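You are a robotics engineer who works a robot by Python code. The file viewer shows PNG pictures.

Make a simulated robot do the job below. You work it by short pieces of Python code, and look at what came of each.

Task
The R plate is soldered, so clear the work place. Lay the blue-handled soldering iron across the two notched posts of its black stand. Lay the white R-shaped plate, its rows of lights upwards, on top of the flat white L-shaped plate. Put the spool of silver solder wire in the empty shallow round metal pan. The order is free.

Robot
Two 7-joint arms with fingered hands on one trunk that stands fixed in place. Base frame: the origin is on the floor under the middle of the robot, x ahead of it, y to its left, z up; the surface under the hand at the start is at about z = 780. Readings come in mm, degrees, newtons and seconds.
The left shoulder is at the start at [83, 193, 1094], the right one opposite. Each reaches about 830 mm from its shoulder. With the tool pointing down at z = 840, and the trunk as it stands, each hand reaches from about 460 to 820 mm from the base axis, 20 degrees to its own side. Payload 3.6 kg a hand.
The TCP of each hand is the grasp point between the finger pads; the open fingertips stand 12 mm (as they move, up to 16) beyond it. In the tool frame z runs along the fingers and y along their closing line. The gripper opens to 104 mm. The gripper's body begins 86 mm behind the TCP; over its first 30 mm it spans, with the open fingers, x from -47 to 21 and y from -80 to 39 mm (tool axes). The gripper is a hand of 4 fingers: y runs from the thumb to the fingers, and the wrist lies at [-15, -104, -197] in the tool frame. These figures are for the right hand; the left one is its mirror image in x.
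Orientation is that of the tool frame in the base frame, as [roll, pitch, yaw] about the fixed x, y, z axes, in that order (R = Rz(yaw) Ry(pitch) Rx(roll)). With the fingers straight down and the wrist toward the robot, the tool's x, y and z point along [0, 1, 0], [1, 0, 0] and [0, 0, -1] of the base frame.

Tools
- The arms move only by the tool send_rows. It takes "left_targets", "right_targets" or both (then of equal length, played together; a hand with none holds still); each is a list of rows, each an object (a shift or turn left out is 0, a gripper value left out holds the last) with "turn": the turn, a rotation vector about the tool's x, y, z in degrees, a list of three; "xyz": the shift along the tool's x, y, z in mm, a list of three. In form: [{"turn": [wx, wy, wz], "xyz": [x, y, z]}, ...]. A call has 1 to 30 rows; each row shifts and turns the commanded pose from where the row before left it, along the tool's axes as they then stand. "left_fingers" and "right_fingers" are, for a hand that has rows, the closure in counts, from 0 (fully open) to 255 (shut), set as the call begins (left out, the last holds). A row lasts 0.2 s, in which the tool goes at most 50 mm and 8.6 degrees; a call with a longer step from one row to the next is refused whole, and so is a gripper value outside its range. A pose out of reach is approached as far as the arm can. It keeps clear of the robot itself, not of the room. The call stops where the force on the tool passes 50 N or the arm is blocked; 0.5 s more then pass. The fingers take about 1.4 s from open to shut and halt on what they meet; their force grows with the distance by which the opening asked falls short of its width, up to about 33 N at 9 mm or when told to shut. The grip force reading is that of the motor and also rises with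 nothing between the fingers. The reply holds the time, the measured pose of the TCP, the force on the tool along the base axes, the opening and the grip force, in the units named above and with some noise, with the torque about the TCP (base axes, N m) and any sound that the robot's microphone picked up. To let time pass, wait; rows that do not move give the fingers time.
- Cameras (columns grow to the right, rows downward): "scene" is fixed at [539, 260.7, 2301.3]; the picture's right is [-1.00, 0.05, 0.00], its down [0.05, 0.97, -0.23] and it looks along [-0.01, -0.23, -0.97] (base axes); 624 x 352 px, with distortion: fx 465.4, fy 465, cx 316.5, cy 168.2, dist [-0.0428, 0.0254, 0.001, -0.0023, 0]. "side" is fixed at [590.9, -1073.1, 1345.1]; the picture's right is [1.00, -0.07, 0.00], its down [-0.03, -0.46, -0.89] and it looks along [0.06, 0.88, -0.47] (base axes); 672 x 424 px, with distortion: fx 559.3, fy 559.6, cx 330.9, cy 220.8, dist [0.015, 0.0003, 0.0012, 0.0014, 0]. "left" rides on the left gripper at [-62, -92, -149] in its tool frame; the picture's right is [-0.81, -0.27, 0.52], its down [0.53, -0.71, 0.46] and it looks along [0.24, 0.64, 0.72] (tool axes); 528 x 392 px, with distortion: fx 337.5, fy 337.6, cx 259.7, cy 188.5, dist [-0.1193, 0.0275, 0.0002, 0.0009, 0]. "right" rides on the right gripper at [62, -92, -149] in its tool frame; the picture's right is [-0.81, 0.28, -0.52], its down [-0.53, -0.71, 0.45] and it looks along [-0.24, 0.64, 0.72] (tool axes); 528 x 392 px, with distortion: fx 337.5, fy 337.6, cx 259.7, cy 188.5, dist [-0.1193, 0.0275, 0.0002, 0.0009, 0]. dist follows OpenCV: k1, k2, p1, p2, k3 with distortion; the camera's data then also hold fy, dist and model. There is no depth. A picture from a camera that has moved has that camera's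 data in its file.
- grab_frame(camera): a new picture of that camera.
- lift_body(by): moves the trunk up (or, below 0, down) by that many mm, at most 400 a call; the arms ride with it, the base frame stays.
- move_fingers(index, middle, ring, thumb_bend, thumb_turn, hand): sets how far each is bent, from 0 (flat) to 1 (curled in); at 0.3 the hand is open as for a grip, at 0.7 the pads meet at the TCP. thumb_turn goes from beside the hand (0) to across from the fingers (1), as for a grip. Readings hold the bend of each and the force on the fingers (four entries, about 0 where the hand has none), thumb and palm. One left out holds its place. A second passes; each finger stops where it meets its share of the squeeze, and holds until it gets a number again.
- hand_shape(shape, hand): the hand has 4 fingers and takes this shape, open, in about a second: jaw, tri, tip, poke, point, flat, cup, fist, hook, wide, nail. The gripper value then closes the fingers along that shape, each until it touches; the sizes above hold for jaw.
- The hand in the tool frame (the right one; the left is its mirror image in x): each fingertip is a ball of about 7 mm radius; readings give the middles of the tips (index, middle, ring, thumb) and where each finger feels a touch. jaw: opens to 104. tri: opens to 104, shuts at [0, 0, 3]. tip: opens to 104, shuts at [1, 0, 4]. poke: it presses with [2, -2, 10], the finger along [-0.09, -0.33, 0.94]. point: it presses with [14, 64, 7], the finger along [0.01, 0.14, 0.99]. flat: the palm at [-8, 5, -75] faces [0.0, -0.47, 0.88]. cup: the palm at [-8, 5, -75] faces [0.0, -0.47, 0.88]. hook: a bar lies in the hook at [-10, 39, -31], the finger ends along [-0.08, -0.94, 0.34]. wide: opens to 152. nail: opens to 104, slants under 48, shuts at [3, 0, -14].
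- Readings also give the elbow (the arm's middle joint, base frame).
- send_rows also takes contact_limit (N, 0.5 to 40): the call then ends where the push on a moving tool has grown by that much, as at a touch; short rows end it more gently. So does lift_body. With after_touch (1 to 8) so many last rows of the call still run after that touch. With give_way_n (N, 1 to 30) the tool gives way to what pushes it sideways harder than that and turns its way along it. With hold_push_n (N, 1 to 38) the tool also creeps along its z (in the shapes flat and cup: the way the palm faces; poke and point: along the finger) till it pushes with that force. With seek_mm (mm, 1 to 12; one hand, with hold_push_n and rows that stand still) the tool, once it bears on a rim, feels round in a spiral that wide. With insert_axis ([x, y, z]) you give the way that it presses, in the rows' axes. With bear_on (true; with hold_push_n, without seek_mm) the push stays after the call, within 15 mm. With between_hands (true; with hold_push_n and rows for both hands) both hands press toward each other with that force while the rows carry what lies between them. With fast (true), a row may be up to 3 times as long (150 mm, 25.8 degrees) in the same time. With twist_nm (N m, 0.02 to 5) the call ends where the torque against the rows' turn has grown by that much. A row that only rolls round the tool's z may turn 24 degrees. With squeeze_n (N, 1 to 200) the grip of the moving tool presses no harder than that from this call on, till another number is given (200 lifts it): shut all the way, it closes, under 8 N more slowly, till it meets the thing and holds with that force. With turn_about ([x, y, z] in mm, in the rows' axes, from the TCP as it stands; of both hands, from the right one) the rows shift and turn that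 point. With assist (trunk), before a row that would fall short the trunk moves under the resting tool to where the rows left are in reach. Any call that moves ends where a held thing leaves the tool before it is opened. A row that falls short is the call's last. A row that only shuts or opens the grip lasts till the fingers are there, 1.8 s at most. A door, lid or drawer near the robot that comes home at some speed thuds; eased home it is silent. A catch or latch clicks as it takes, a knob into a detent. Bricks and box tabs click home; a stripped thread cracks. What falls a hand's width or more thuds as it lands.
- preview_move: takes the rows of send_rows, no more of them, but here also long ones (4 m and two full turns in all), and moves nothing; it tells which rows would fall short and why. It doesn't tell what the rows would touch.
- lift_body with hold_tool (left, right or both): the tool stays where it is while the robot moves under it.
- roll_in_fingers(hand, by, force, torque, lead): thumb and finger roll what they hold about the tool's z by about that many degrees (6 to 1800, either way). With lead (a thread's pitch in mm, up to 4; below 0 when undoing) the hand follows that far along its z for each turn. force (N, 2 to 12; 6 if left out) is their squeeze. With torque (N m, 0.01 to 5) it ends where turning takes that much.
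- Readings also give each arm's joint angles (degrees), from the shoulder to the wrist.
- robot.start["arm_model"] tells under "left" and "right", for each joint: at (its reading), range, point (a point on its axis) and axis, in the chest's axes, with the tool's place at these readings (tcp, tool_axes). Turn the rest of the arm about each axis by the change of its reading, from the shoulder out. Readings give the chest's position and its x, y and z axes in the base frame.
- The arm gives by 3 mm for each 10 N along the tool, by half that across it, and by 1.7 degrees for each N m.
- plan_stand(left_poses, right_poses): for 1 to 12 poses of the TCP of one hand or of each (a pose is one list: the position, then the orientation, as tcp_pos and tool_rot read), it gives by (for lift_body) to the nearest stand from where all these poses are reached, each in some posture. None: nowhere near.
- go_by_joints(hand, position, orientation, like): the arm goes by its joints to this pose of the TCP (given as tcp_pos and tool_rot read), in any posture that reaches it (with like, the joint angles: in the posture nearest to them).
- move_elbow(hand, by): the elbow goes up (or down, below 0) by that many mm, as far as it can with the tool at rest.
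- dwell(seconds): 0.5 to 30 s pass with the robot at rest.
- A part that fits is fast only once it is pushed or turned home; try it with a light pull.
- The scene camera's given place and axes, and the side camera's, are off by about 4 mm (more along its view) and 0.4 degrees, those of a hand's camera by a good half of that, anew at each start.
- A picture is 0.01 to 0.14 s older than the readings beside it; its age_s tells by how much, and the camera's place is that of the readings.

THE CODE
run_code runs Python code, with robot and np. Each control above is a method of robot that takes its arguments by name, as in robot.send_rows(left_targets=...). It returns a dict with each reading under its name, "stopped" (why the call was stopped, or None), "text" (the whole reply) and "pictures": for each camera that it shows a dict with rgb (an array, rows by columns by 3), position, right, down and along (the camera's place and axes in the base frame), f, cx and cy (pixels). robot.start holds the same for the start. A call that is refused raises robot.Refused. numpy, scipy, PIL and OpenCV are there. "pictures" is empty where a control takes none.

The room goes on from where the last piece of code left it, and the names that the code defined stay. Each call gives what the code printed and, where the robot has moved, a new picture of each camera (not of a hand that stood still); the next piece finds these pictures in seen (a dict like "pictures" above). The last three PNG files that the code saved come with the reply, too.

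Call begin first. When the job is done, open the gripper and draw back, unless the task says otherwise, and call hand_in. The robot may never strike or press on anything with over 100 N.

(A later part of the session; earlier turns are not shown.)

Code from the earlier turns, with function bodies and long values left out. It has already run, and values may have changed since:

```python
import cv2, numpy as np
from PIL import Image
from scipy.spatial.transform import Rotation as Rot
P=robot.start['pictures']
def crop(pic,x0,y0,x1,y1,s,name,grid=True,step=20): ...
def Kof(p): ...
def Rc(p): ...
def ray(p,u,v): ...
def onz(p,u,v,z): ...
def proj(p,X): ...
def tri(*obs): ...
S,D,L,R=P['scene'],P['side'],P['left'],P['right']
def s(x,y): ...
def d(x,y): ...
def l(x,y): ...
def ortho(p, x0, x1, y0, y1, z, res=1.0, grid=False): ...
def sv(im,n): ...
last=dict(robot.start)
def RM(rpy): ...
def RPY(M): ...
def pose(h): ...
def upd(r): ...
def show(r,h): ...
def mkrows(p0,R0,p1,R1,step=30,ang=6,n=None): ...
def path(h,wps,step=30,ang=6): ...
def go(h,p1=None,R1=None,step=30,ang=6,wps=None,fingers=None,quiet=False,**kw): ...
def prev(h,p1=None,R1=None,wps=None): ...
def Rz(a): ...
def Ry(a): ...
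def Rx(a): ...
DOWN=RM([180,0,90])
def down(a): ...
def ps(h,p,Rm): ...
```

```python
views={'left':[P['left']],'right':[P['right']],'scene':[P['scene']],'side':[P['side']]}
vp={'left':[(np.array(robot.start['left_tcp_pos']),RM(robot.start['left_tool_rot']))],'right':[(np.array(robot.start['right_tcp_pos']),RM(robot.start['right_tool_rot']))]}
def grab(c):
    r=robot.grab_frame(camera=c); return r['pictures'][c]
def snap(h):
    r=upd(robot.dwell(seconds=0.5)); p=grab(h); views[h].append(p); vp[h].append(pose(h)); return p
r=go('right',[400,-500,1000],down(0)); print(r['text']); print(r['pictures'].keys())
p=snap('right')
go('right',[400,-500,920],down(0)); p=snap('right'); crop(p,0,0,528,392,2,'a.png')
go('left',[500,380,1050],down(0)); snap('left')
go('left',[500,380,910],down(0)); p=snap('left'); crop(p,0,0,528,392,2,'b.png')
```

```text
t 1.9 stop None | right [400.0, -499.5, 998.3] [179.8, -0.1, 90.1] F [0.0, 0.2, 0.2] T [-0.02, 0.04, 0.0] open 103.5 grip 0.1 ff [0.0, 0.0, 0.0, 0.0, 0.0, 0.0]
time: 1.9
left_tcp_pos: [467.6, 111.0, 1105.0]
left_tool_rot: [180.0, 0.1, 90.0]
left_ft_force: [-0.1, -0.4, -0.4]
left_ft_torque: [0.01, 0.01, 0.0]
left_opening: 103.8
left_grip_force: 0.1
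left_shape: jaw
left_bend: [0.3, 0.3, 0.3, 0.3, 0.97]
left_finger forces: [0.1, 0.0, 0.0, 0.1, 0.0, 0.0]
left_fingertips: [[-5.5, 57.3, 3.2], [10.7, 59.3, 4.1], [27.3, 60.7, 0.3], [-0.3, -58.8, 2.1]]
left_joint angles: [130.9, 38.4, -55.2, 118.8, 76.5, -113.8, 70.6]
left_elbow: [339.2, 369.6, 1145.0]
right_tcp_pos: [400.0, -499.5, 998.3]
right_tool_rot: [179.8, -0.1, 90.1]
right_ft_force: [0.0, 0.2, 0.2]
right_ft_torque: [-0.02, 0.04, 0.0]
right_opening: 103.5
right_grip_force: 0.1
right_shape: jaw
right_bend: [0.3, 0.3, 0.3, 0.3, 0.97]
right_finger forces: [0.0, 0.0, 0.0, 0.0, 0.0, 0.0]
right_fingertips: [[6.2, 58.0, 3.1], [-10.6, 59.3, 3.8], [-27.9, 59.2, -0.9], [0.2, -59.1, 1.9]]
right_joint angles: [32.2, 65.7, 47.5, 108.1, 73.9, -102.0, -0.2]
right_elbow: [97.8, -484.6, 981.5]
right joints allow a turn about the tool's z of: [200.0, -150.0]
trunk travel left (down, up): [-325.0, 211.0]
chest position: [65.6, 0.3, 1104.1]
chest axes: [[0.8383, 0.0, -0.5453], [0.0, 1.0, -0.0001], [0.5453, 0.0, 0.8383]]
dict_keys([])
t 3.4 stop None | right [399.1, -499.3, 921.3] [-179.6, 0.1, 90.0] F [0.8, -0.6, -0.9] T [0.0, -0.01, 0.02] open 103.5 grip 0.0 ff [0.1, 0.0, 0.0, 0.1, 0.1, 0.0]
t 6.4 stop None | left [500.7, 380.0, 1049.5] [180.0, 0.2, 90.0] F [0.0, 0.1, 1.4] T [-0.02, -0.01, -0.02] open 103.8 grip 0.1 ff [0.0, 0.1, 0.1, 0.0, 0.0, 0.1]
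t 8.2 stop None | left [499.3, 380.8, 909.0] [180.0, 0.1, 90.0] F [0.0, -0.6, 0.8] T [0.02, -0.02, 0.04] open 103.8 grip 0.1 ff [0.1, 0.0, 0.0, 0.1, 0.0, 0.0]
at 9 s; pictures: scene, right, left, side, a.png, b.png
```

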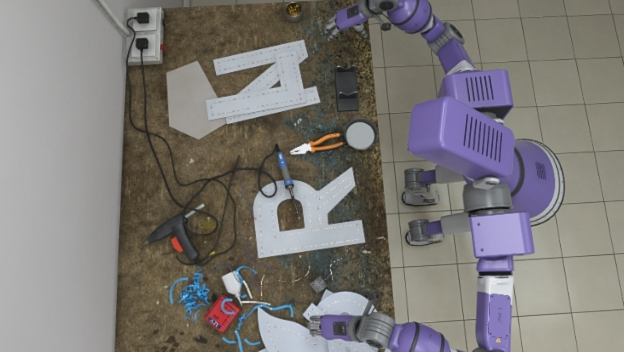

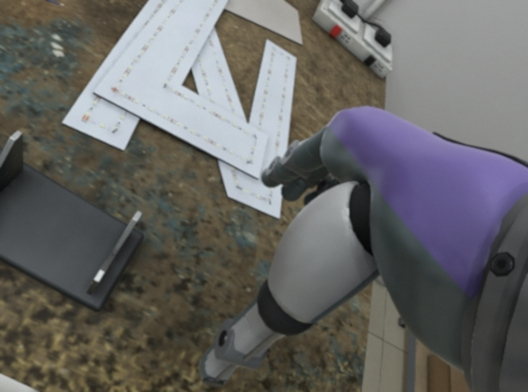

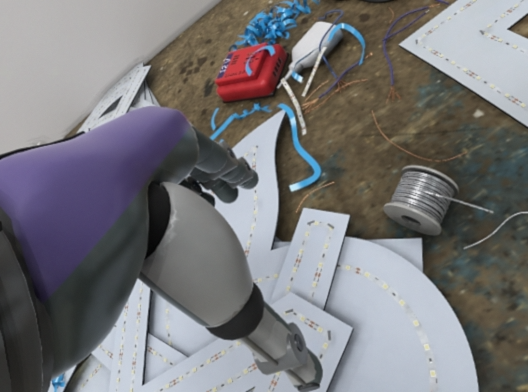

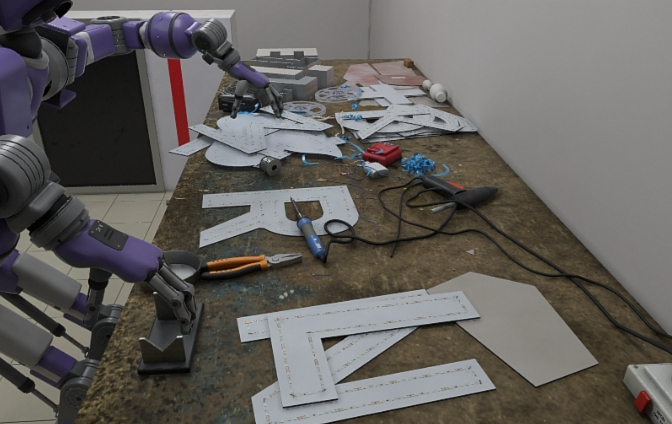

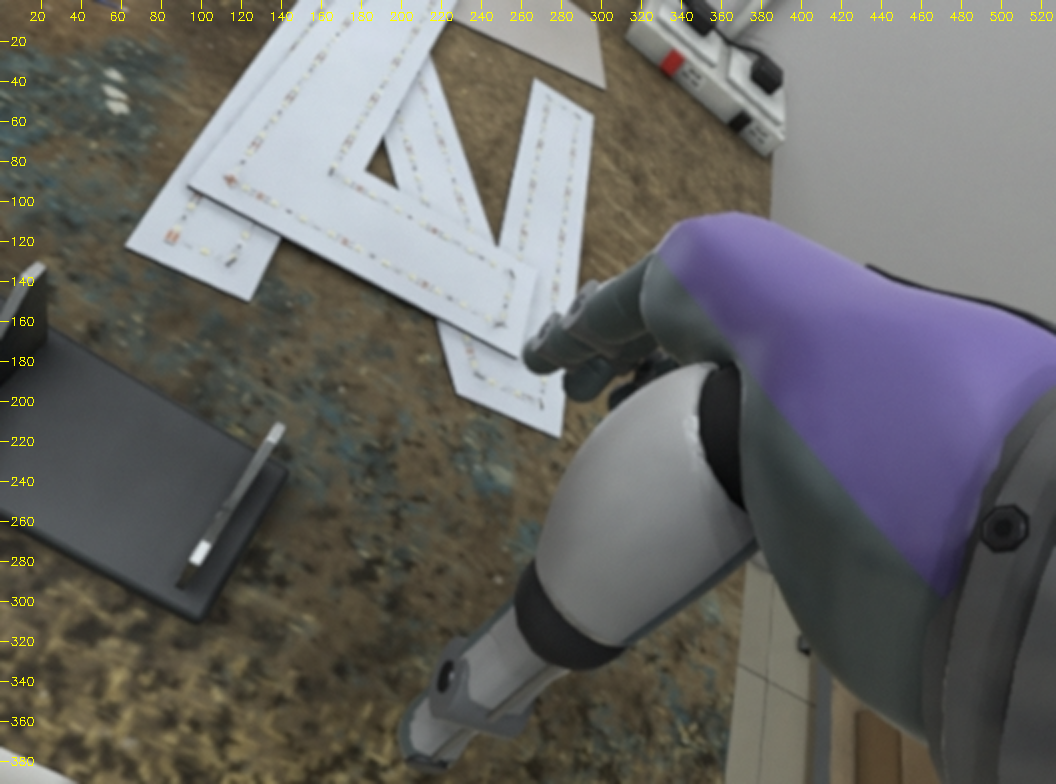

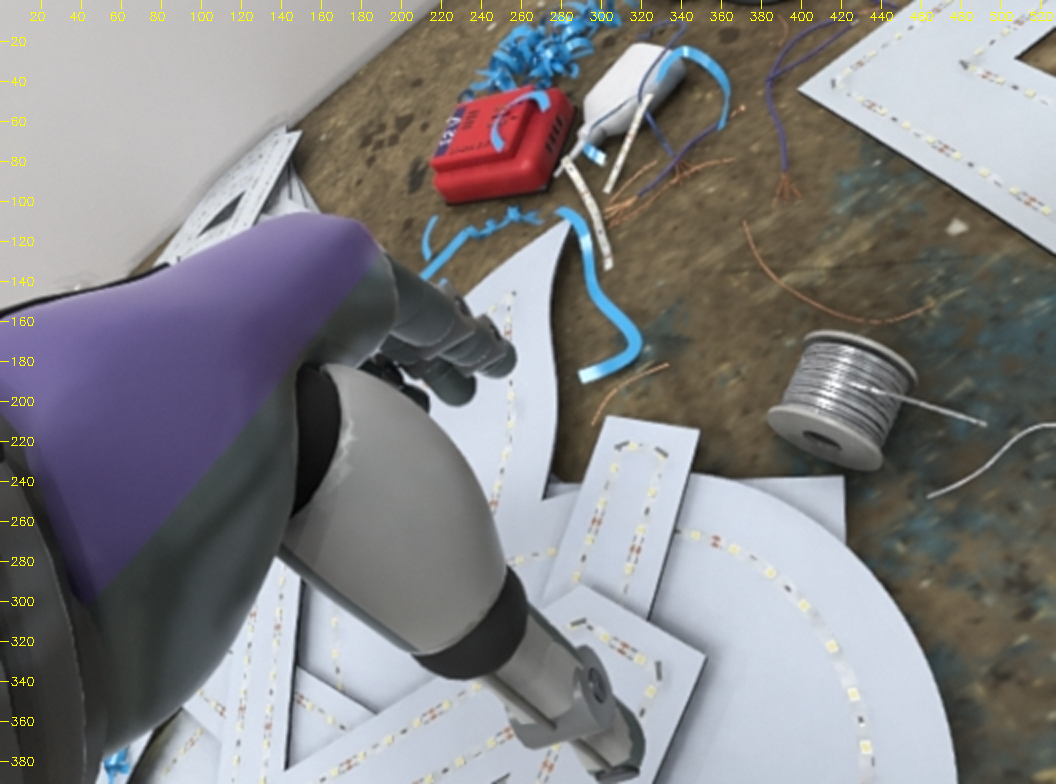

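```python
go('right',[380,-440,930],down(0)); p=snap('right'); crop(p,0,0,528,392,2,'a.png')
go('right',[420,-330,950],down(45)); p=snap('right')
go('right',[380,-290,930],down(0)); p=snap('right'); crop(p,0,0,528,392,2,'b.png')
go('right',[600,-330,950],down(-30)); p=snap('right')
go('right',[620,-200,930],down(30)); p=snap('right')
go('right',[600,-130,900],down(10)); p=snap('right'); crop(p,0,0,528,392,2,'c.png')
```

```text
t 9.8 stop None | right [379.8, -439.6, 927.9] [179.8, -0.1, 89.9] F [-0.1, -0.6, -0.4] T [-0.02, 0.0, 0.01] open 103.5 grip 0.0 ff [0.0, 0.0, 0.0, 0.0, 0.1, 0.1]
t 12.2 stop None | right [421.8, -330.8, 952.2] [-179.5, -0.1, 135.3] F [0.6, -0.7, -0.3] T [0.0, 0.01, 0.02] open 103.5 grip 0.0 ff [0.0, 0.0, 0.1, 0.0, 0.0, 0.0]
t 14.5 stop None | right [387.1, -295.6, 932.8] [179.8, 0.2, 96.6] F [0.8, 0.7, 0.1] T [0.0, -0.07, 0.01] open 103.5 grip 0.1 ff [0.0, 0.0, 0.0, 0.0, 0.0, 0.0]
t 17.1 stop None | right [599.1, -329.8, 948.7] [-179.7, -0.3, 59.8] F [-0.4, -0.4, 0.5] T [-0.03, -0.04, 0.02] open 103.5 grip 0.0 ff [0.0, 0.0, 0.0, 0.0, 0.0, 0.0]
t 20.4 stop None | right [620.9, -200.0, 929.3] [-179.4, 0.1, 120.1] F [-0.2, -0.8, 0.3] T [-0.04, -0.01, -0.01] open 103.5 grip 0.0 ff [0.0, 0.1, 0.0, 0.0, 0.1, 0.0]
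t 22.0 stop None | right [600.8, -131.3, 901.7] [179.7, 0.0, 99.6] F [0.7, -0.1, -0.2] T [-0.02, 0.02, 0.0] open 103.5 grip 0.0 ff [0.0, 0.1, 0.0, 0.0, 0.0, 0.0]
at 23 s; pictures: scene, right, side, a.png, b.png, c.png
```

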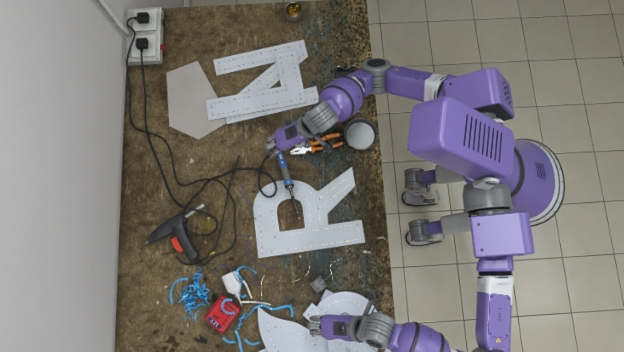

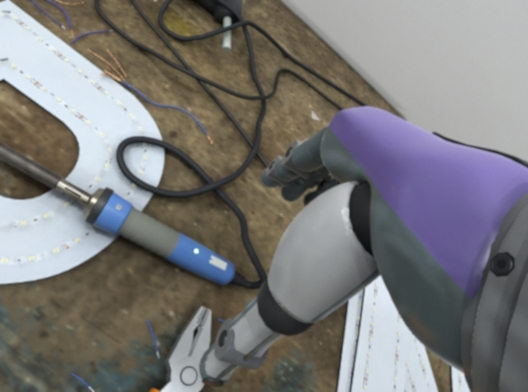

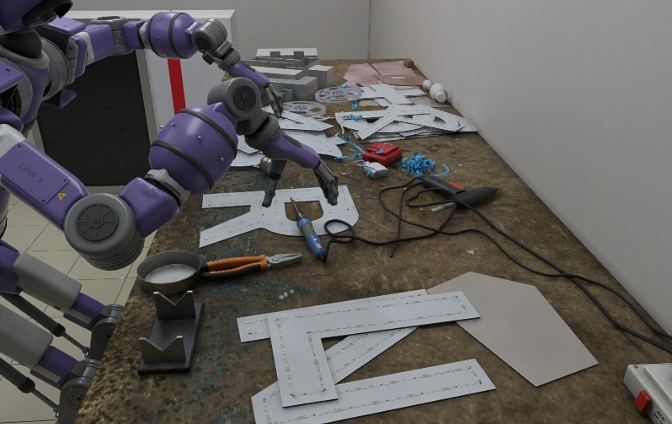

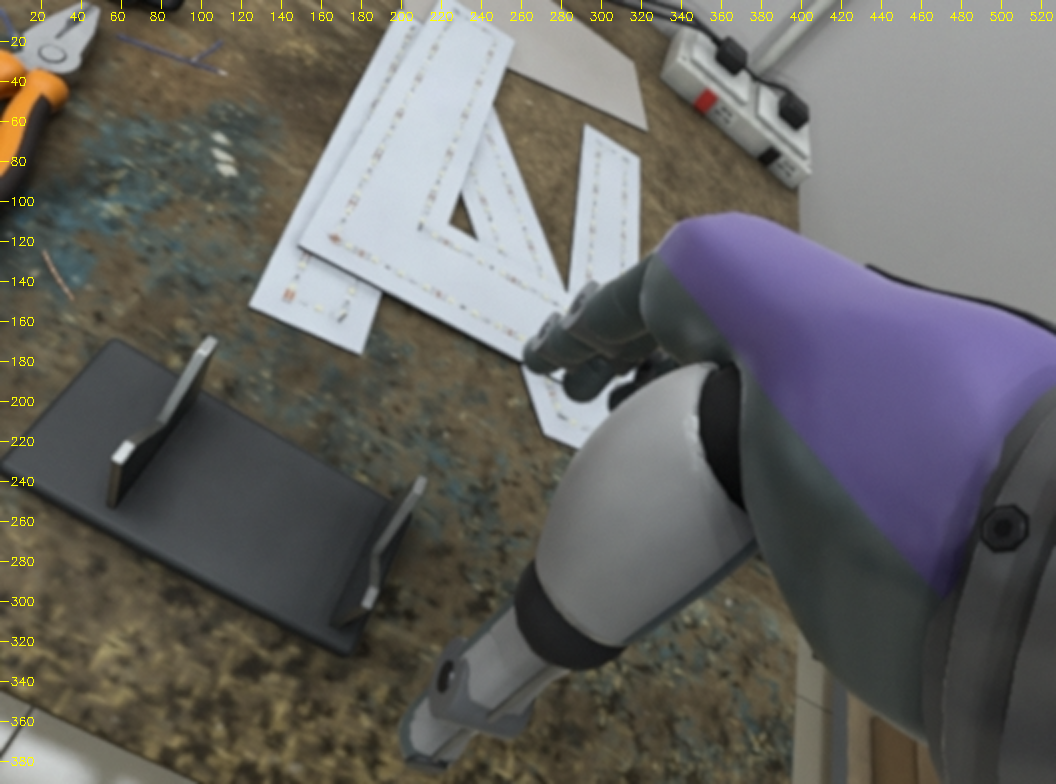

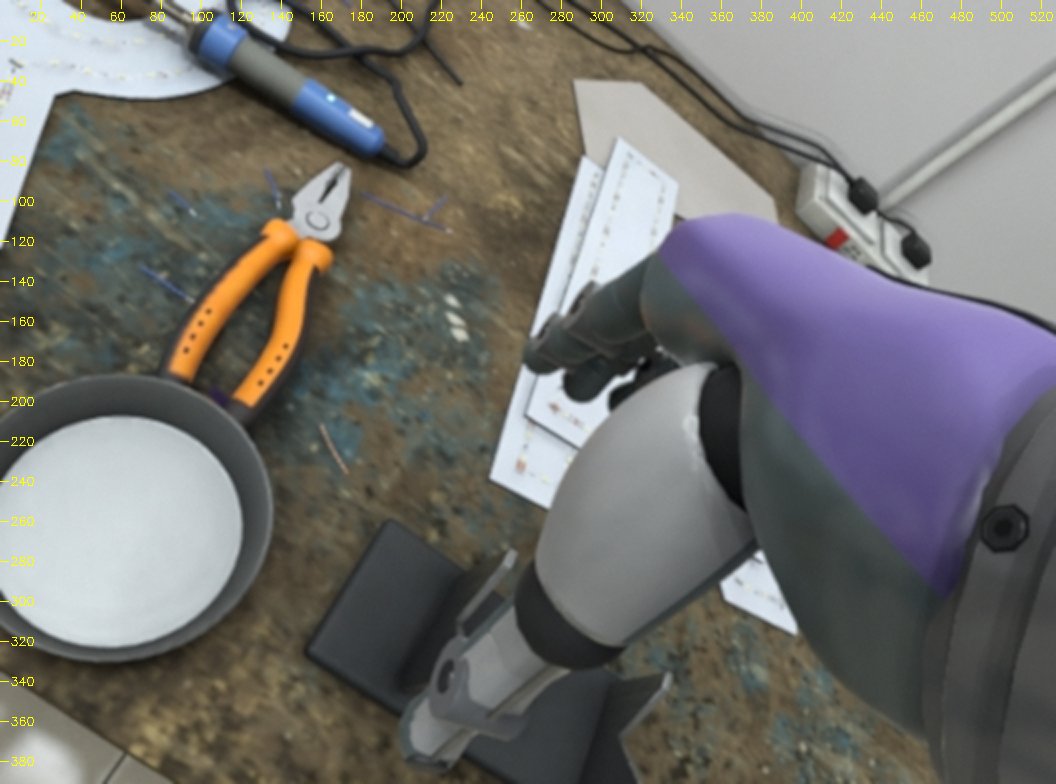

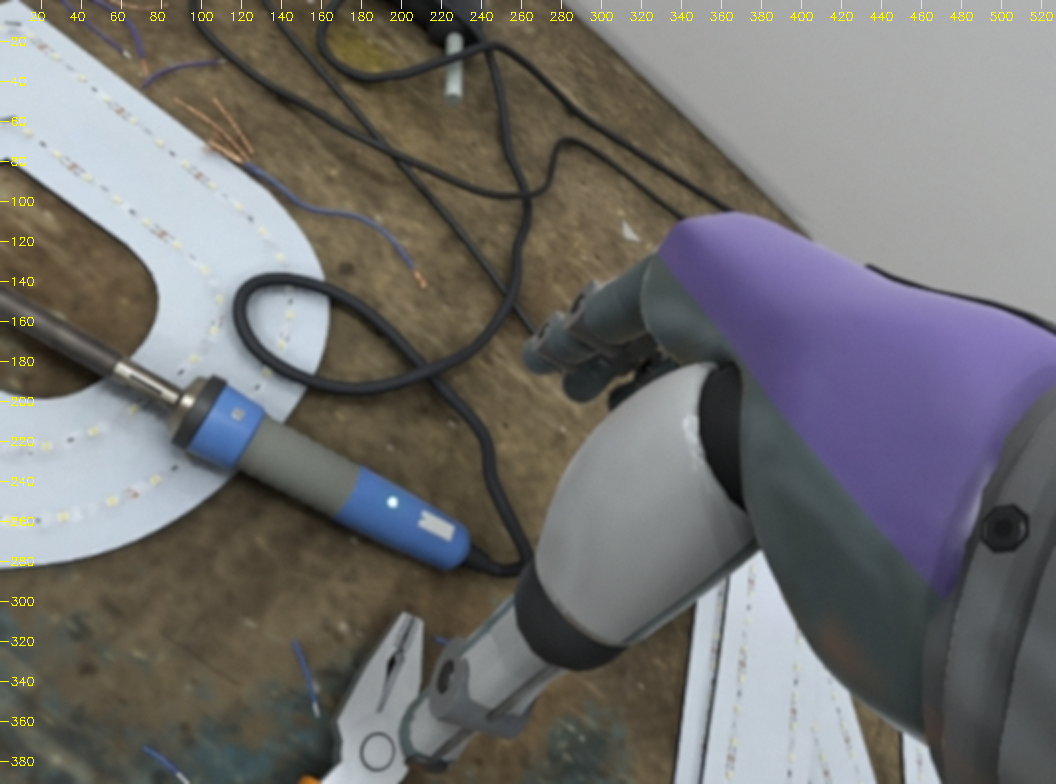

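```python
print(last['right_elbow'],last['right_joint angles'])
go('right',[560,-400,980],down(0)); p=snap('right')
go('left',[500,340,890],down(-40)); p=snap('left'); crop(p,260,60,528,392,3,'a.png')
go('left',[480,330,900],down(10)); p=snap('left'); crop(p,260,60,528,392,3,'b.png')
go('left',[480,170,930],down(-10)); p=snap('left'); crop(p,0,0,528,392,2,'c.png')
go('left',[480,100,950],down(-50)); p=snap('left')
go('left',[500,330,1000],down(0)); p=snap('left')
print(last['left_elbow'],last['left_joint angles'])
```

```text
[321.3, -336.7, 953.8] [87.0, 31.3, -39.3, 103.1, 39.8, -92.2, 33.1]
t 25.0 stop None | right [558.8, -401.9, 976.8] [-180.0, -0.4, 90.3] F [0.5, 0.1, -0.4] T [0.0, 0.02, 0.01] open 103.5 grip 0.1 ff [0.0, 0.0, 0.0, 0.1, 0.1, 0.1]
t 27.2 stop None | left [501.5, 339.9, 890.9] [180.0, -0.3, 50.0] F [-0.1, 0.7, -1.0] T [-0.01, -0.01, 0.01] open 103.8 grip 0.1 ff [0.0, 0.0, 0.1, 0.0, 0.0, 0.1]
t 30.0 stop None | left [479.0, 327.3, 898.2] [-179.9, 0.1, 100.1] F [-0.2, 0.7, -0.8] T [0.02, 0.02, -0.02] open 103.8 grip 0.0 ff [0.0, 0.0, 0.0, 0.1, 0.1, 0.0]
t 32.1 stop None | left [480.3, 171.3, 929.8] [-179.9, -0.3, 80.2] F [0.4, 1.0, -0.3] T [0.04, -0.02, 0.01] open 103.8 grip 0.2 ff [0.1, 0.1, 0.1, 0.1, 0.0, 0.0]
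t 34.4 stop None | left [481.7, 101.5, 951.2] [180.0, 0.3, 39.8] F [0.4, 1.2, 0.2] T [0.05, 0.03, -0.01] open 103.8 grip 0.0 ff [0.0, 0.1, 0.0, 0.0, 0.0, 0.1]
t 37.1 stop None | left [498.0, 330.2, 996.7] [179.9, 0.3, 90.0] F [-1.0, 0.9, 0.1] T [-0.05, -0.01, 0.01] open 103.8 grip 0.2 ff [0.0, 0.0, 0.1, 0.0, 0.0, 0.0]
[164.8, 493.6, 1089.4] [112.2, 79.2, -57.5, 117.8, 76.0, -80.6, 37.3]
at 38 s; pictures: scene, right, left, side, a.png, b.png, c.png
```

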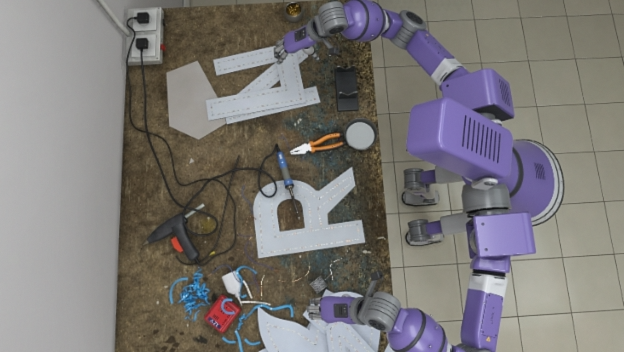

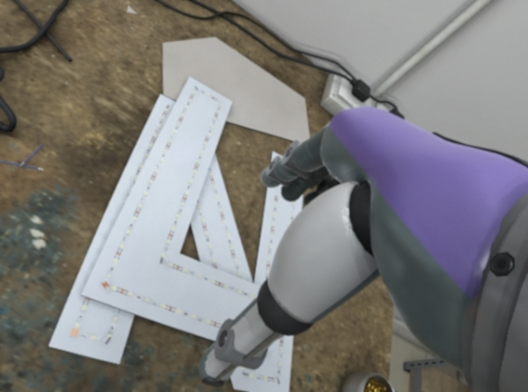

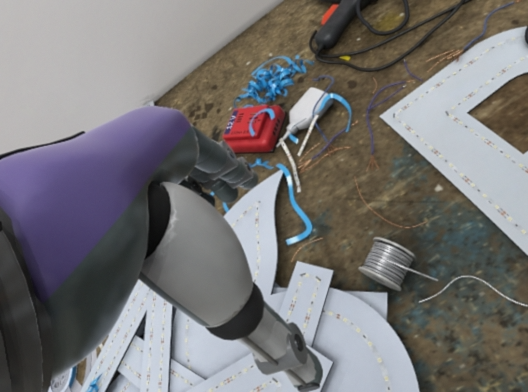

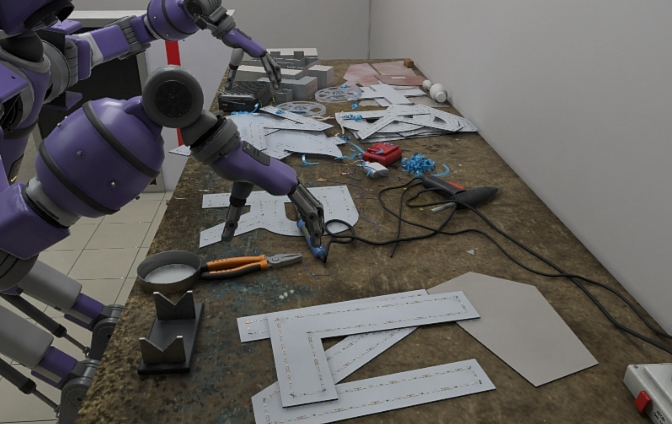

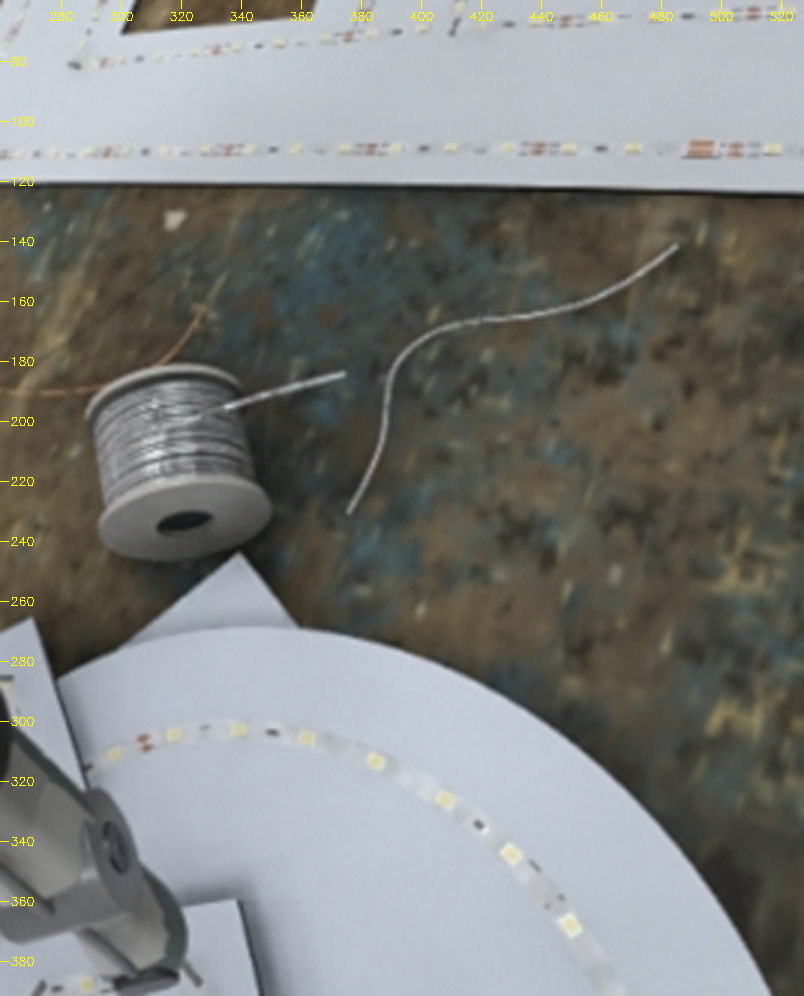

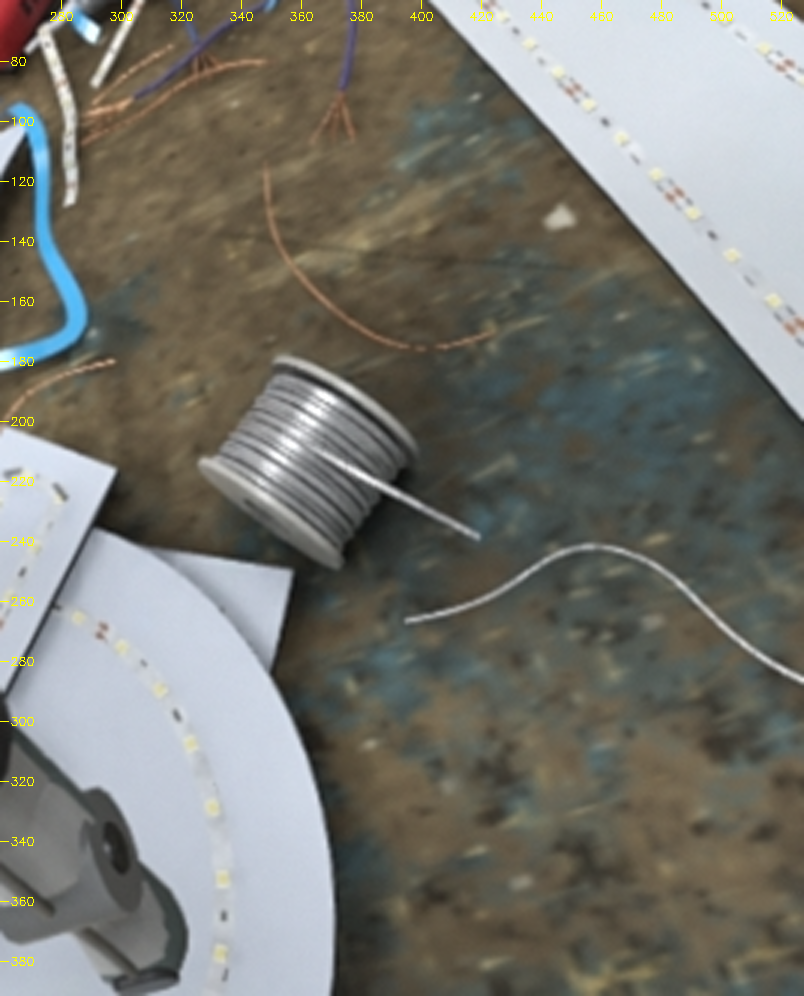

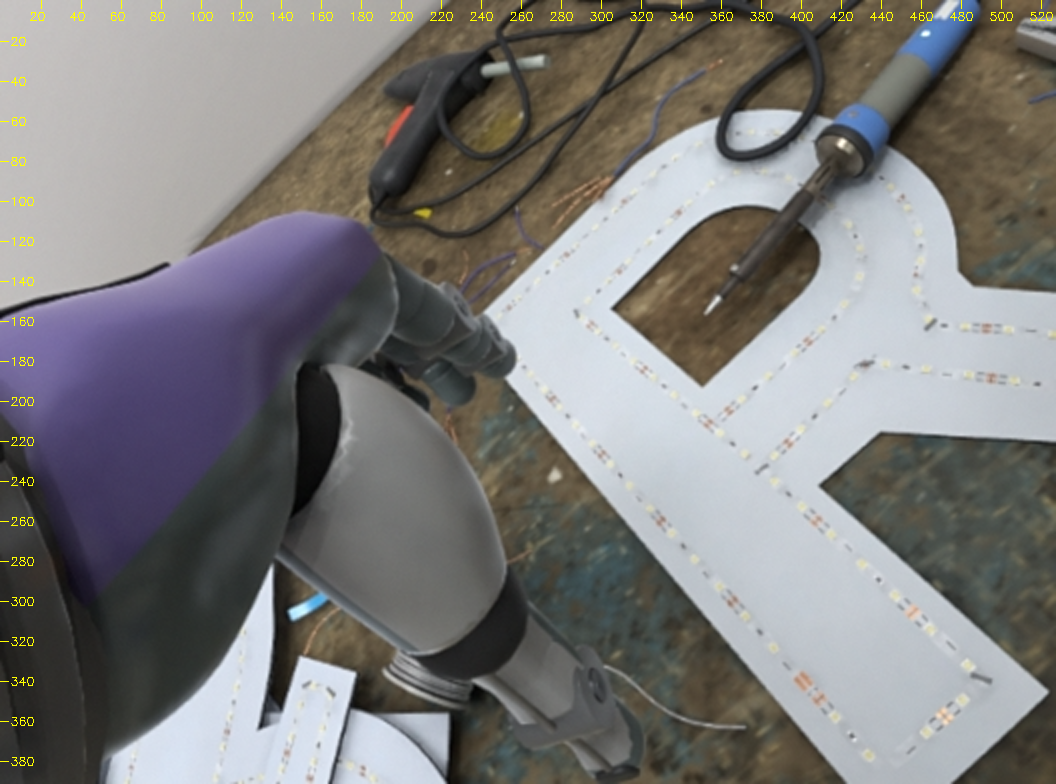

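```python
import time
from scipy.optimize import least_squares
t0=time.time()
# hand masks
mr=np.zeros((392,528),np.uint8)
cv2.fillPoly(mr,[np.array([[528,150],[430,122],[370,98],[330,105],[300,130],[255,160],[255,190],[275,210],[255,275],[210,315],[190,365],[200,392],[250,392],[320,340],[380,295],[430,360],[470,392],[528,392]])],255)
ml=np.roll(mr[:,::-1],-8,1).copy(); ml[:,-10:]=0
masks={'right':mr,'left':ml}
views['scene']=[seen['scene']]; views['side']=[P['side'],seen['side']]
allv=[(c,i) for c in views for i in range(len(views[c]))]
X0,X1,Y0,Y1=290,1100,-750,450
def omask(c,p):
    m=255-masks[c] if c in masks else np.full(p['rgb'].shape[:2],255,np.uint8)
    q=dict(p); q['rgb']=m; return ortho(q,X0,X1,Y0,Y1,781)>250
O={};M={}
for c,i in allv:
    p=views[c][i]; g=cv2.cvtColor(ortho(p,X0,X1,Y0,Y1,781),cv2.COLOR_RGB2GRAY).astype(np.float32)
    g=np.log(g+10); O[c,i]=cv2.GaussianBlur(g,(0,0),1.2)-cv2.GaussianBlur(g,(0,0),8); M[c,i]=omask(c,p)
tracks=[];H=18;Sr=16
for r in range(H+Sr,X1-X0-H-Sr,24):
    for cc in range(H+Sr,Y1-Y0-H-Sr,24):
        W=np.array([X1-r,Y1-cc,781.])
        vis=[k for k in allv if M[k][r-H-8:r+H+9:4,cc-H-8:cc+H+9:4].all()]
        if len(vis)<3: continue
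        dist={k:np.linalg.norm(W-views[k[0]][k[1]]['position'])/views[k[0]][k[1]]['f'] for k in vis}
        ref=min(vis,key=dist.get)
        if ref[0] not in masks: continue
        T=O[ref][r-H:r+H+1,cc-H:cc+H+1]
        obs=[(ref,proj(views[ref[0]][ref[1]],W)[0])]
        for k in vis:
            if k==ref or (k[0] in masks and dist[k]>2.0): continue
            m=cv2.matchTemplate(O[k][r-H-Sr:r+H+Sr+1,cc-H-Sr:cc+H+Sr+1],T,cv2.TM_CCOEFF_NORMED)
            _,mx,_,(a,b)=cv2.minMaxLoc(m)
            if mx<0.7 or not(1<a<2*Sr-1 and 1<b<2*Sr-1): continue
            Hs=np.array([[m[b,a+1]+m[b,a-1]-2*mx,(m[b+1,a+1]+m[b-1,a-1]-m[b+1,a-1]-m[b-1,a+1])/4],[0,m[b+1,a]+m[b-1,a]-2*mx]]);Hs[1,0]=Hs[0,1]
            ev=np.linalg.eigvalsh(-Hs)
            if ev[0]<0.012: continue
            dd=-np.linalg.solve(Hs,[(m[b,a+1]-m[b,a-1])/2,(m[b+1,a]-m[b-1,a])/2])
            obs.append((k,proj(views[k[0]][k[1]],[W[0]-(b+dd[1]-Sr),W[1]-(a+dd[0]-Sr),781])[0]))
        if len(obs)>=3: tracks.append((W,obs))
print(len(tracks),{k:sum(any(o[0]==k for o in t[1]) for t in tracks) for k in allv},time.time()-t0)
```

```text
567 {('left', 0): 151, ('left', 1): 140, ('left', 2): 109, ('left', 3): 84, ('left', 4): 111, ('left', 5): 102, ('left', 6): 114, ('left', 7): 160, ('right', 0): 168, ('right', 1): 137, ('right', 2): 97, ('right', 3): 113, ('right', 4): 103, ('right', 5): 129, ('right', 6): 81, ('right', 7): 111, ('right', 8): 95, ('right', 9): 129, ('scene', 0): 404, ('side', 0): 329, ('side', 1): 289} 35.86763286590576
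at 38 s; pictures: none, as the robot has not moved
```

```python
from scipy.sparse import lil_matrix
cams=['left','right','scene','side']
def corr(p,dl):
    q=dict(p); R0=Rc(p); R1=R0@Rot.from_rotvec(dl[3:],degrees=True).as_matrix()
    q['position']=np.array(p['position'])+R0@dl[:3]; q['right'],q['down'],q['along']=R1.T; return q
obsby={k:[] for k in allv}
for j,(W,obs) in enumerate(tracks):
    for k,uv in obs:
        o,dv=ray(views[k[0]][k[1]],*uv); c=Rc(views[k[0]][k[1]]).T@dv; obsby[k].append((j,c/c[2]))
OB={k:(np.array([a for a,b in v]),np.array([b for a,b in v])) for k,v in obsby.items()}
N=len(tracks); hv=[k for k in allv if k[0] in masks]
def solvepts(x,w):
    A=np.zeros((N,3,3));b=np.zeros((N,3));st={}
    for k in allv:
        dl=x[6*cams.index(k[0]):][:6].copy()
        if k in hv: dl+=x[24+6*hv.index(k):][:6]
        q=corr(views[k[0]][k[1]],dl); Rq=Rc(q); o=q['position']; J,c=OB[k]
        dv=c@Rq.T; dv/=np.linalg.norm(dv,axis=1)[:,None]
        sc=q['f']/np.linalg.norm(np.array([tracks[j][0] for j in J])-o,axis=1)
        Mx=(np.eye(3)-dv[:,:,None]*dv[:,None,:])*((sc*w[k])**2)[:,None,None]
        np.add.at(A,J,Mx); np.add.at(b,J,Mx@o); st[k]=(o,Rq,q['f'])
    X=np.linalg.solve(A+1e-6*np.eye(3),(b+1e-6*np.array([t[0] for t in tracks]))[:,:,None])[:,:,0]
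    res={}
    for k in allv:
        o,Rq,f=st[k];J,c=OB[k];cc=(X[J]-o)@Rq; res[k]=(cc[:,:2]/cc[:,2:]-c[:,:2])*f
    return X,res
sig=np.array([2.5]*3+[.25]*3+[2.5]*3+[.25]*3+[4,4,8,.4,.4,.4]*2+[.3,.3,.3,.06,.06,.06]*len(hv))
w={k:np.ones(len(OB[k][0])) for k in allv}; x=np.zeros(len(sig))
for it in range(4):
    def fun(x):
        X,res=solvepts(x,w); return np.concatenate([(res[k]*w[k][:,None]).ravel()/0.4 for k in allv]+[x/sig])
    x=least_squares(fun,x,max_nfev=2 if it else 3).x
    X,res=solvepts(x,w)
    for k in allv: w[k]=1/np.sqrt(1+(np.linalg.norm(res[k],axis=1)/0.4)**2)
    print(it,np.median(np.concatenate([np.linalg.norm(res[k],axis=1) for k in allv])))
np.set_printoptions(precision=2)
CAL={c:x[6*i:6*i+6] for i,c in enumerate(cams)}
print(CAL); print(np.abs(x[24:].reshape(-1,6)).max(0))
print(np.histogram(X[:,2],np.arange(772,796,1.)))
xBA=x.copy()
```

```text
0 0.1681725631182957
1 0.11862771678411424
2 0.1125181500294028
3 0.11023655979028354
{'left': array([-0.2 ,  0.21,  1.74,  0.22,  0.31,  0.14]), 'right': array([ 0.35, -0.71, -1.45, -0.24,  0.13, -0.17]), 'scene': array([-1.4 ,  0.89,  3.44, -0.24,  0.11,  0.02]), 'side': array([ 2.8 , -0.84, -0.27,  0.08,  0.31,  0.  ])}
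[0.52 0.31 0.49 0.09 0.09 0.1 ]
(array([  0,   0,   1,   0,   0,   0,  75, 197,  37,  47,  73,  11,  12,  17,  34,   4,   4,   1,   4,   9,   7,   3,   6]), array([772., 773., 774., 775., 776., 777., 778., 779., 780., 781., 782., 783., 784., 785., 786., 787., 788., 789., 790., 791., 792., 793., 794.,
       795.]))
at 38 s; pictures: none, as the robot has not moved
```

```python
np.set_printoptions(precision=1)
def C(c,p): return corr(p,CAL[c])
V={k:corr(views[k[0]][k[1]],CAL[k[0]]+(xBA[24+6*hv.index(k):][:6] if k in hv else 0)) for k in allv}
def zin(x0,x1,y0,y1):
    m=(X[:,0]>x0)&(X[:,0]<x1)&(X[:,1]>y0)&(X[:,1]<y1); return np.sort(X[m,2])
print('R',zin(390,700,110,160)); print('L',zin(570,850,-370,-320)); print('table',zin(400,600,-300,-240),zin(400,600,200,240))
def mosaic(x0,x1,y0,y1,z,res,keys):
    out=None;best=None
    for k in keys:
        p=V[k]; im=ortho(p,x0,x1,y0,y1,z,res)
        q=dict(p); q['rgb']=255-masks[k[0]] if k[0] in masks else np.full(p['rgb'].shape[:2],255,np.uint8)
        m=ortho(q,x0,x1,y0,y1,z,res)>250
        xs=np.arange(x1,x0,-res); ys=np.arange(y1,y0,-res); XX,YY=np.meshgrid(xs,ys,indexing='ij')
        dd=((XX-p['position'][0])**2+(YY-p['position'][1])**2+(z-p['position'][2])**2)/(p['position'][2]-z); dd[~m]=1e12
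        if out is None: out=im;best=dd
        else: u=dd<best; out[u]=im[u]; best=np.minimum(best,dd)
    return out
def addgrid(im,x0,x1,y0,y1,res,g=50):
    for x in range(int(np.ceil(x0/g))*g,int(x1),g):
        r=int(round((x1-x)/res)); cv2.putText(im,str(x),(2,r+4),cv2.FONT_HERSHEY_SIMPLEX,0.4,(255,255,0),1)
        for y in range(int(np.ceil(y0/g))*g,int(y1),g):
            cv2.drawMarker(im,(int(round((y1-y)/res)),r),(255,0,0),cv2.MARKER_CROSS,5,1)
    for y in range(int(np.ceil(y0/g))*g,int(y1),g):
        cv2.putText(im,str(y),(int(round((y1-y)/res))-14,12),cv2.FONT_HERSHEY_SIMPLEX,0.4,(255,255,0),1)
    return im
sv(addgrid(mosaic(330,830,-250,350,782.3,0.5,allv),330,830,-250,350,0.5),'a.png')
sv(addgrid(mosaic(450,950,-650,-200,787,0.5,allv),450,950,-650,-200,0.5),'b.png')
def r2(i,x,y): return (V['right',i],x/2-0.5,y/2-0.5)
def l2(i,x,y): return (V['left',i],x/2-0.5,y/2-0.5)
def d4(x,y): return (V['side',0],120+x/4-0.5,130+y/4-0.5)
print('post A far top',tri(r2(3,208,342),r2(2,35,269),d4(280,647),r2(5,511,555)))
print('post A near top',tri(r2(3,123,453),d4(145,652)))
print('post A notch',tri(r2(3,160,422),d4(218,700)))
print('post B far top',tri(r2(3,420,483),r2(2,277,431),d4(239,827),r2(5,666,680)))
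print('post B near top',tri(r2(3,370,598),r2(2,201,552),d4(88,834)))
print('post B notch',tri(r2(3,375,565),d4(170,882)))
print('iron led',tri(r2(8,392,502),l2(5,926,34),r2(5,331,98),r2(0,207,199)))
print('iron label',tri(r2(8,436,525),r2(5,361,118),r2(0,240,214),(V['left',0],250+924/4-.5,80+215/4-.5)))
print('iron screw',tri(r2(8,239,414),l2(5,848,114),r2(0,95,141),(V['left',0],250+738/4-.5,80+380/4-.5)))
print('iron tip',tri(l2(5,706,315),d4(683,268),(V['left',0],250+466/4-.5,80+644/4-.5)))
print('iron end',tri(r2(8,469,554),r2(5,383,149),r2(0,268,239),(V['left',0],250+969/4-.5,80+190/4-.5)))
```

```text
R [781.8 782.  782.  782.  782.1 782.1 782.1 782.1 782.2 782.2 782.2 782.4 782.6 782.7]
L [785.7 785.8 786.3 786.3 786.4 786.4 786.5 786.5 786.5 786.5 786.6 786.6 786.6 786.7 786.8 787.1 787.1]
table [779.  779.  779.  779.  779.1 779.1 779.1 779.1 779.1 779.1 779.2 779.2 779.3 779.3 779.7 782.3] [778.7 779.  779.3 779.4 779.5]
post A far top (array([ 426.3, -335. ,  842.7]), array([0.5, 0.1, 0.8, 0.2]))
post A near top (array([ 373.6, -335.3,  842.2]), array([0.3, 0.3]))
post A notch (array([ 399.2, -335.4,  818.7]), array([0.4, 0.4]))
post B far top (array([ 425.7, -434.8,  834.5]), array([0.5, 0.3, 0.2, 0.8]))
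post B near top (array([ 373.4, -435.4,  835. ]), array([0.3, 0.2, 0.1]))
post B notch (array([ 396.9, -436.5,  811.5]), array([2.2, 2.2]))
iron led (array([ 631.2, -115.3,  803.9]), array([0.2, 0.1, 0.2, 0.2]))
iron label (array([ 636.5, -136.2,  802.5]), array([0.2, 0.4, 0.3, 0.2]))
iron screw (array([615.7, -47.3, 811.4]), array([0.7, 1.8, 0.8, 0.9]))
iron tip (array([584. ,  79.1, 806.3]), array([0.6, 0.5, 0.1]))
iron end (array([ 640.9, -157.5,  791.8]), array([0.4, 0.9, 0.5, 0.7]))
at 38 s; pictures: a.png, b.png
```

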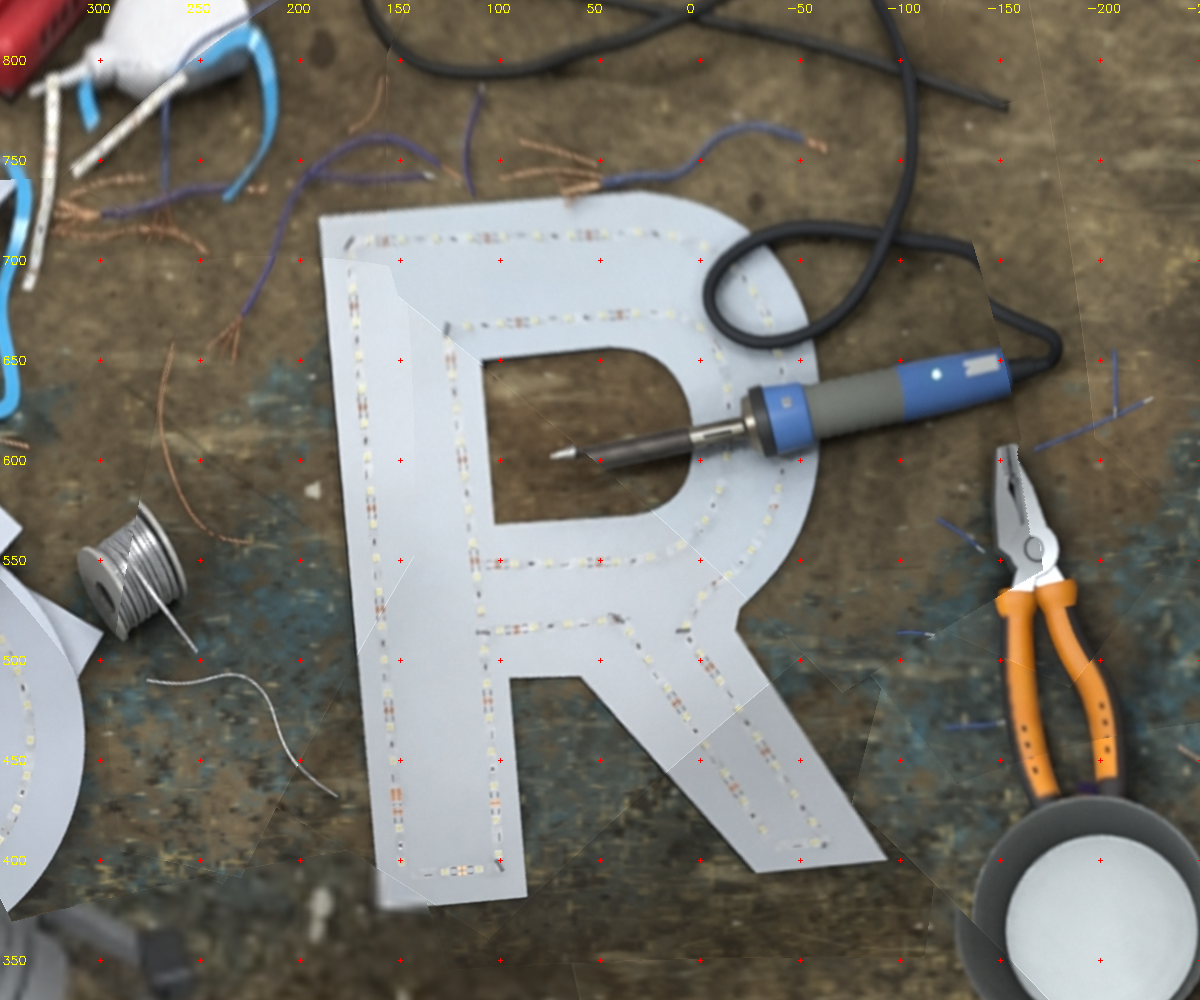

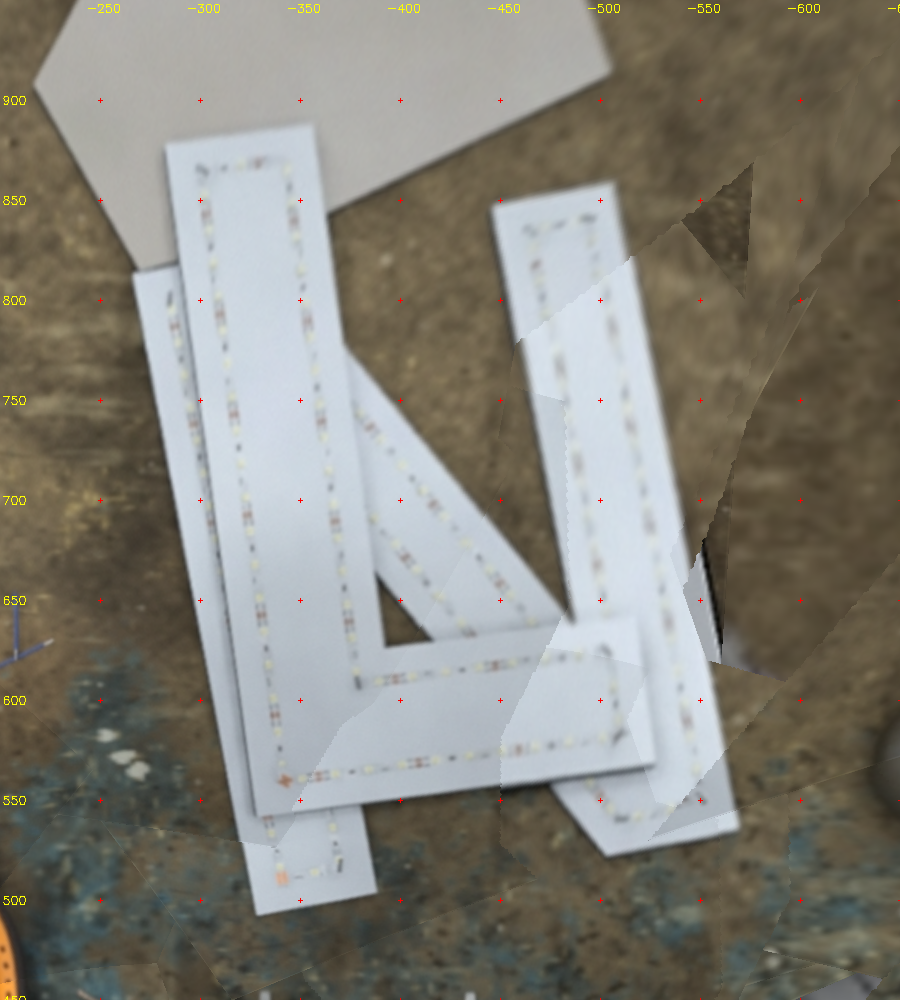

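```python
def fing(h,c,n=3,**kw):
    return upd(robot.send_rows(**{h+'_targets':[{}]*n,h+'_fingers':int(c)},**kw))
ims=[]
for sh in ('jaw','tri','nail'):
    upd(robot.hand_shape(shape=sh,hand='right'))
    for c in (0,50,80,110,140,170,200,230):
        r=fing('right',c,1)
        print(sh,c,r['right_opening'],r['right_bend'],r['right_fingertips'])
        if sh=='nail' and c in (0,50,80,140,200,230):
            p=grab('side'); ims.append(cv2.resize(p['rgb'][160:270,210:340],None,fx=3,fy=3,interpolation=cv2.INTER_CUBIC))
sv(np.vstack([np.hstack(ims[:3]),np.hstack(ims[3:])]),'a.png')
```

```text
jaw 0 103.5 [0.3, 0.3, 0.3, 0.3, 0.97] [[6.2, 58.0, 3.1], [-10.6, 59.3, 3.8], [-27.9, 59.2, -0.9], [0.2, -59.1, 1.9]]
jaw 50 83.1 [0.39, 0.38, 0.38, 0.38, 0.99] [[5.6, 47.9, 4.7], [-11.5, 49.1, 4.2], [-26.4, 49.3, -0.2], [-0.1, -47.5, 3.7]]
jaw 80 67.5 [0.44, 0.43, 0.42, 0.45, 0.99] [[5.5, 41.0, 4.1], [-11.0, 41.1, 4.2], [-27.0, 42.7, 0.3], [-0.1, -39.8, 3.2]]
jaw 110 59.2 [0.47, 0.47, 0.47, 0.47, 1.0] [[6.0, 35.6, 4.2], [-11.8, 37.0, 4.5], [-26.5, 37.0, -0.6], [-0.2, -37.7, 3.2]]
jaw 140 46.6 [0.52, 0.52, 0.52, 0.52, 1.0] [[5.8, 30.1, 4.1], [-10.5, 29.7, 3.5], [-27.0, 30.8, 0.1], [-0.5, -30.6, 3.3]]
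jaw 170 34.6 [0.57, 0.57, 0.57, 0.56, 1.0] [[6.1, 24.7, 3.3], [-11.0, 23.6, 3.8], [-27.0, 25.7, 0.4], [0.5, -23.9, 3.4]]
jaw 200 24.2 [0.62, 0.62, 0.61, 0.6, 1.0] [[5.4, 18.2, 4.2], [-11.9, 17.6, 5.0], [-26.1, 18.0, 0.2], [0.4, -18.6, 2.0]]
jaw 230 10.5 [0.68, 0.67, 0.66, 0.66, 1.0] [[5.4, 11.5, 2.6], [-11.1, 10.7, 3.2], [-26.5, 12.8, -0.3], [-0.5, -9.1, 0.8]]
tri 0 103.5 [0.3, 0.3, 0.95, 0.3, 0.97] [[7.8, 57.8, 2.9], [-9.2, 58.9, 3.9], [-25.4, -6.6, -55.0], [0.0, -60.1, 0.4]]
tri 50 86.0 [0.38, 0.38, 0.95, 0.36, 0.98] [[8.1, 48.8, 4.1], [-8.7, 48.8, 4.7], [-25.4, -6.6, -55.0], [-0.1, -49.3, 2.5]]
tri 80 70.4 [0.43, 0.43, 0.95, 0.43, 0.99] [[8.8, 41.8, 4.2], [-8.8, 41.7, 3.8], [-24.5, -6.7, -56.6], [0.6, -44.7, 2.8]]
tri 110 58.1 [0.48, 0.48, 0.95, 0.48, 1.0] [[8.6, 35.6, 3.2], [-8.7, 35.6, 4.0], [-25.1, -7.1, -54.9], [-0.1, -37.4, 3.4]]
tri 140 46.4 [0.52, 0.52, 0.95, 0.52, 1.0] [[9.0, 30.0, 3.6], [-8.8, 30.2, 4.6], [-25.4, -7.2, -54.6], [-0.7, -30.6, 3.1]]
tri 170 33.5 [0.56, 0.57, 0.95, 0.57, 1.0] [[9.1, 24.0, 3.9], [-9.0, 23.8, 4.7], [-24.2, -6.7, -55.6], [0.6, -25.3, 3.1]]
tri 200 23.1 [0.65, 0.64, 0.96, 0.62, 1.0] [[8.0, 15.3, 2.8], [-9.4, 16.8, 3.2], [-24.7, -7.1, -56.9], [1.1, -13.8, 1.1]]
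tri 230 11.5 [0.68, 0.68, 0.96, 0.65, 1.0] [[7.6, 9.9, 3.6], [-9.5, 10.5, 3.4], [-24.8, -6.7, -56.2], [1.1, -10.1, 1.6]]
nail 0 97.7 [0.31, 0.93, 0.95, 0.33, 0.98] [[-0.5, 56.5, 2.5], [-9.2, -3.7, -47.1], [-24.9, -6.8, -55.3], [-0.4, -59.0, 2.6]]
nail 50 83.3 [0.38, 0.93, 0.95, 0.39, 0.99] [[0.0, 47.9, 3.9], [-9.2, -3.7, -47.1], [-24.9, -6.8, -55.3], [0.1, -47.9, 3.4]]
nail 80 71.4 [0.43, 0.93, 0.95, 0.45, 1.0] [[-0.5, 42.6, 2.9], [-9.2, -3.7, -47.1], [-24.9, -6.8, -55.3], [-0.1, -42.1, 2.5]]
nail 110 59.1 [0.51, 0.93, 0.95, 0.38, 1.0] [[-0.2, 36.8, -5.5], [-9.2, -3.7, -47.1], [-24.9, -6.8, -55.3], [-0.8, -37.8, -6.4]]
nail 140 47.0 [0.61, 0.93, 0.95, 0.39, 1.0] [[1.2, 31.0, -14.2], [-9.2, -3.7, -47.1], [-24.9, -6.8, -55.3], [0.8, -31.6, -15.7]]
nail 170 35.2 [0.68, 0.93, 0.95, 0.47, 1.0] [[2.4, 23.9, -14.7], [-9.2, -3.7, -47.1], [-24.9, -6.8, -55.3], [1.7, -25.2, -15.2]]
nail 200 21.6 [0.72, 0.93, 0.95, 0.5, 1.0] [[2.7, 17.4, -13.5], [-9.2, -3.7, -47.1], [-24.9, -6.8, -55.3], [1.3, -20.0, -14.9]]
nail 230 9.9 [0.74, 0.93, 0.95, 0.5, 1.0] [[4.5, 11.7, -13.0], [-9.2, -3.7, -47.1], [-24.9, -6.8, -55.3], [3.0, -12.8, -15.1]]
at 64 s; pictures: scene, right, side, a.png
```

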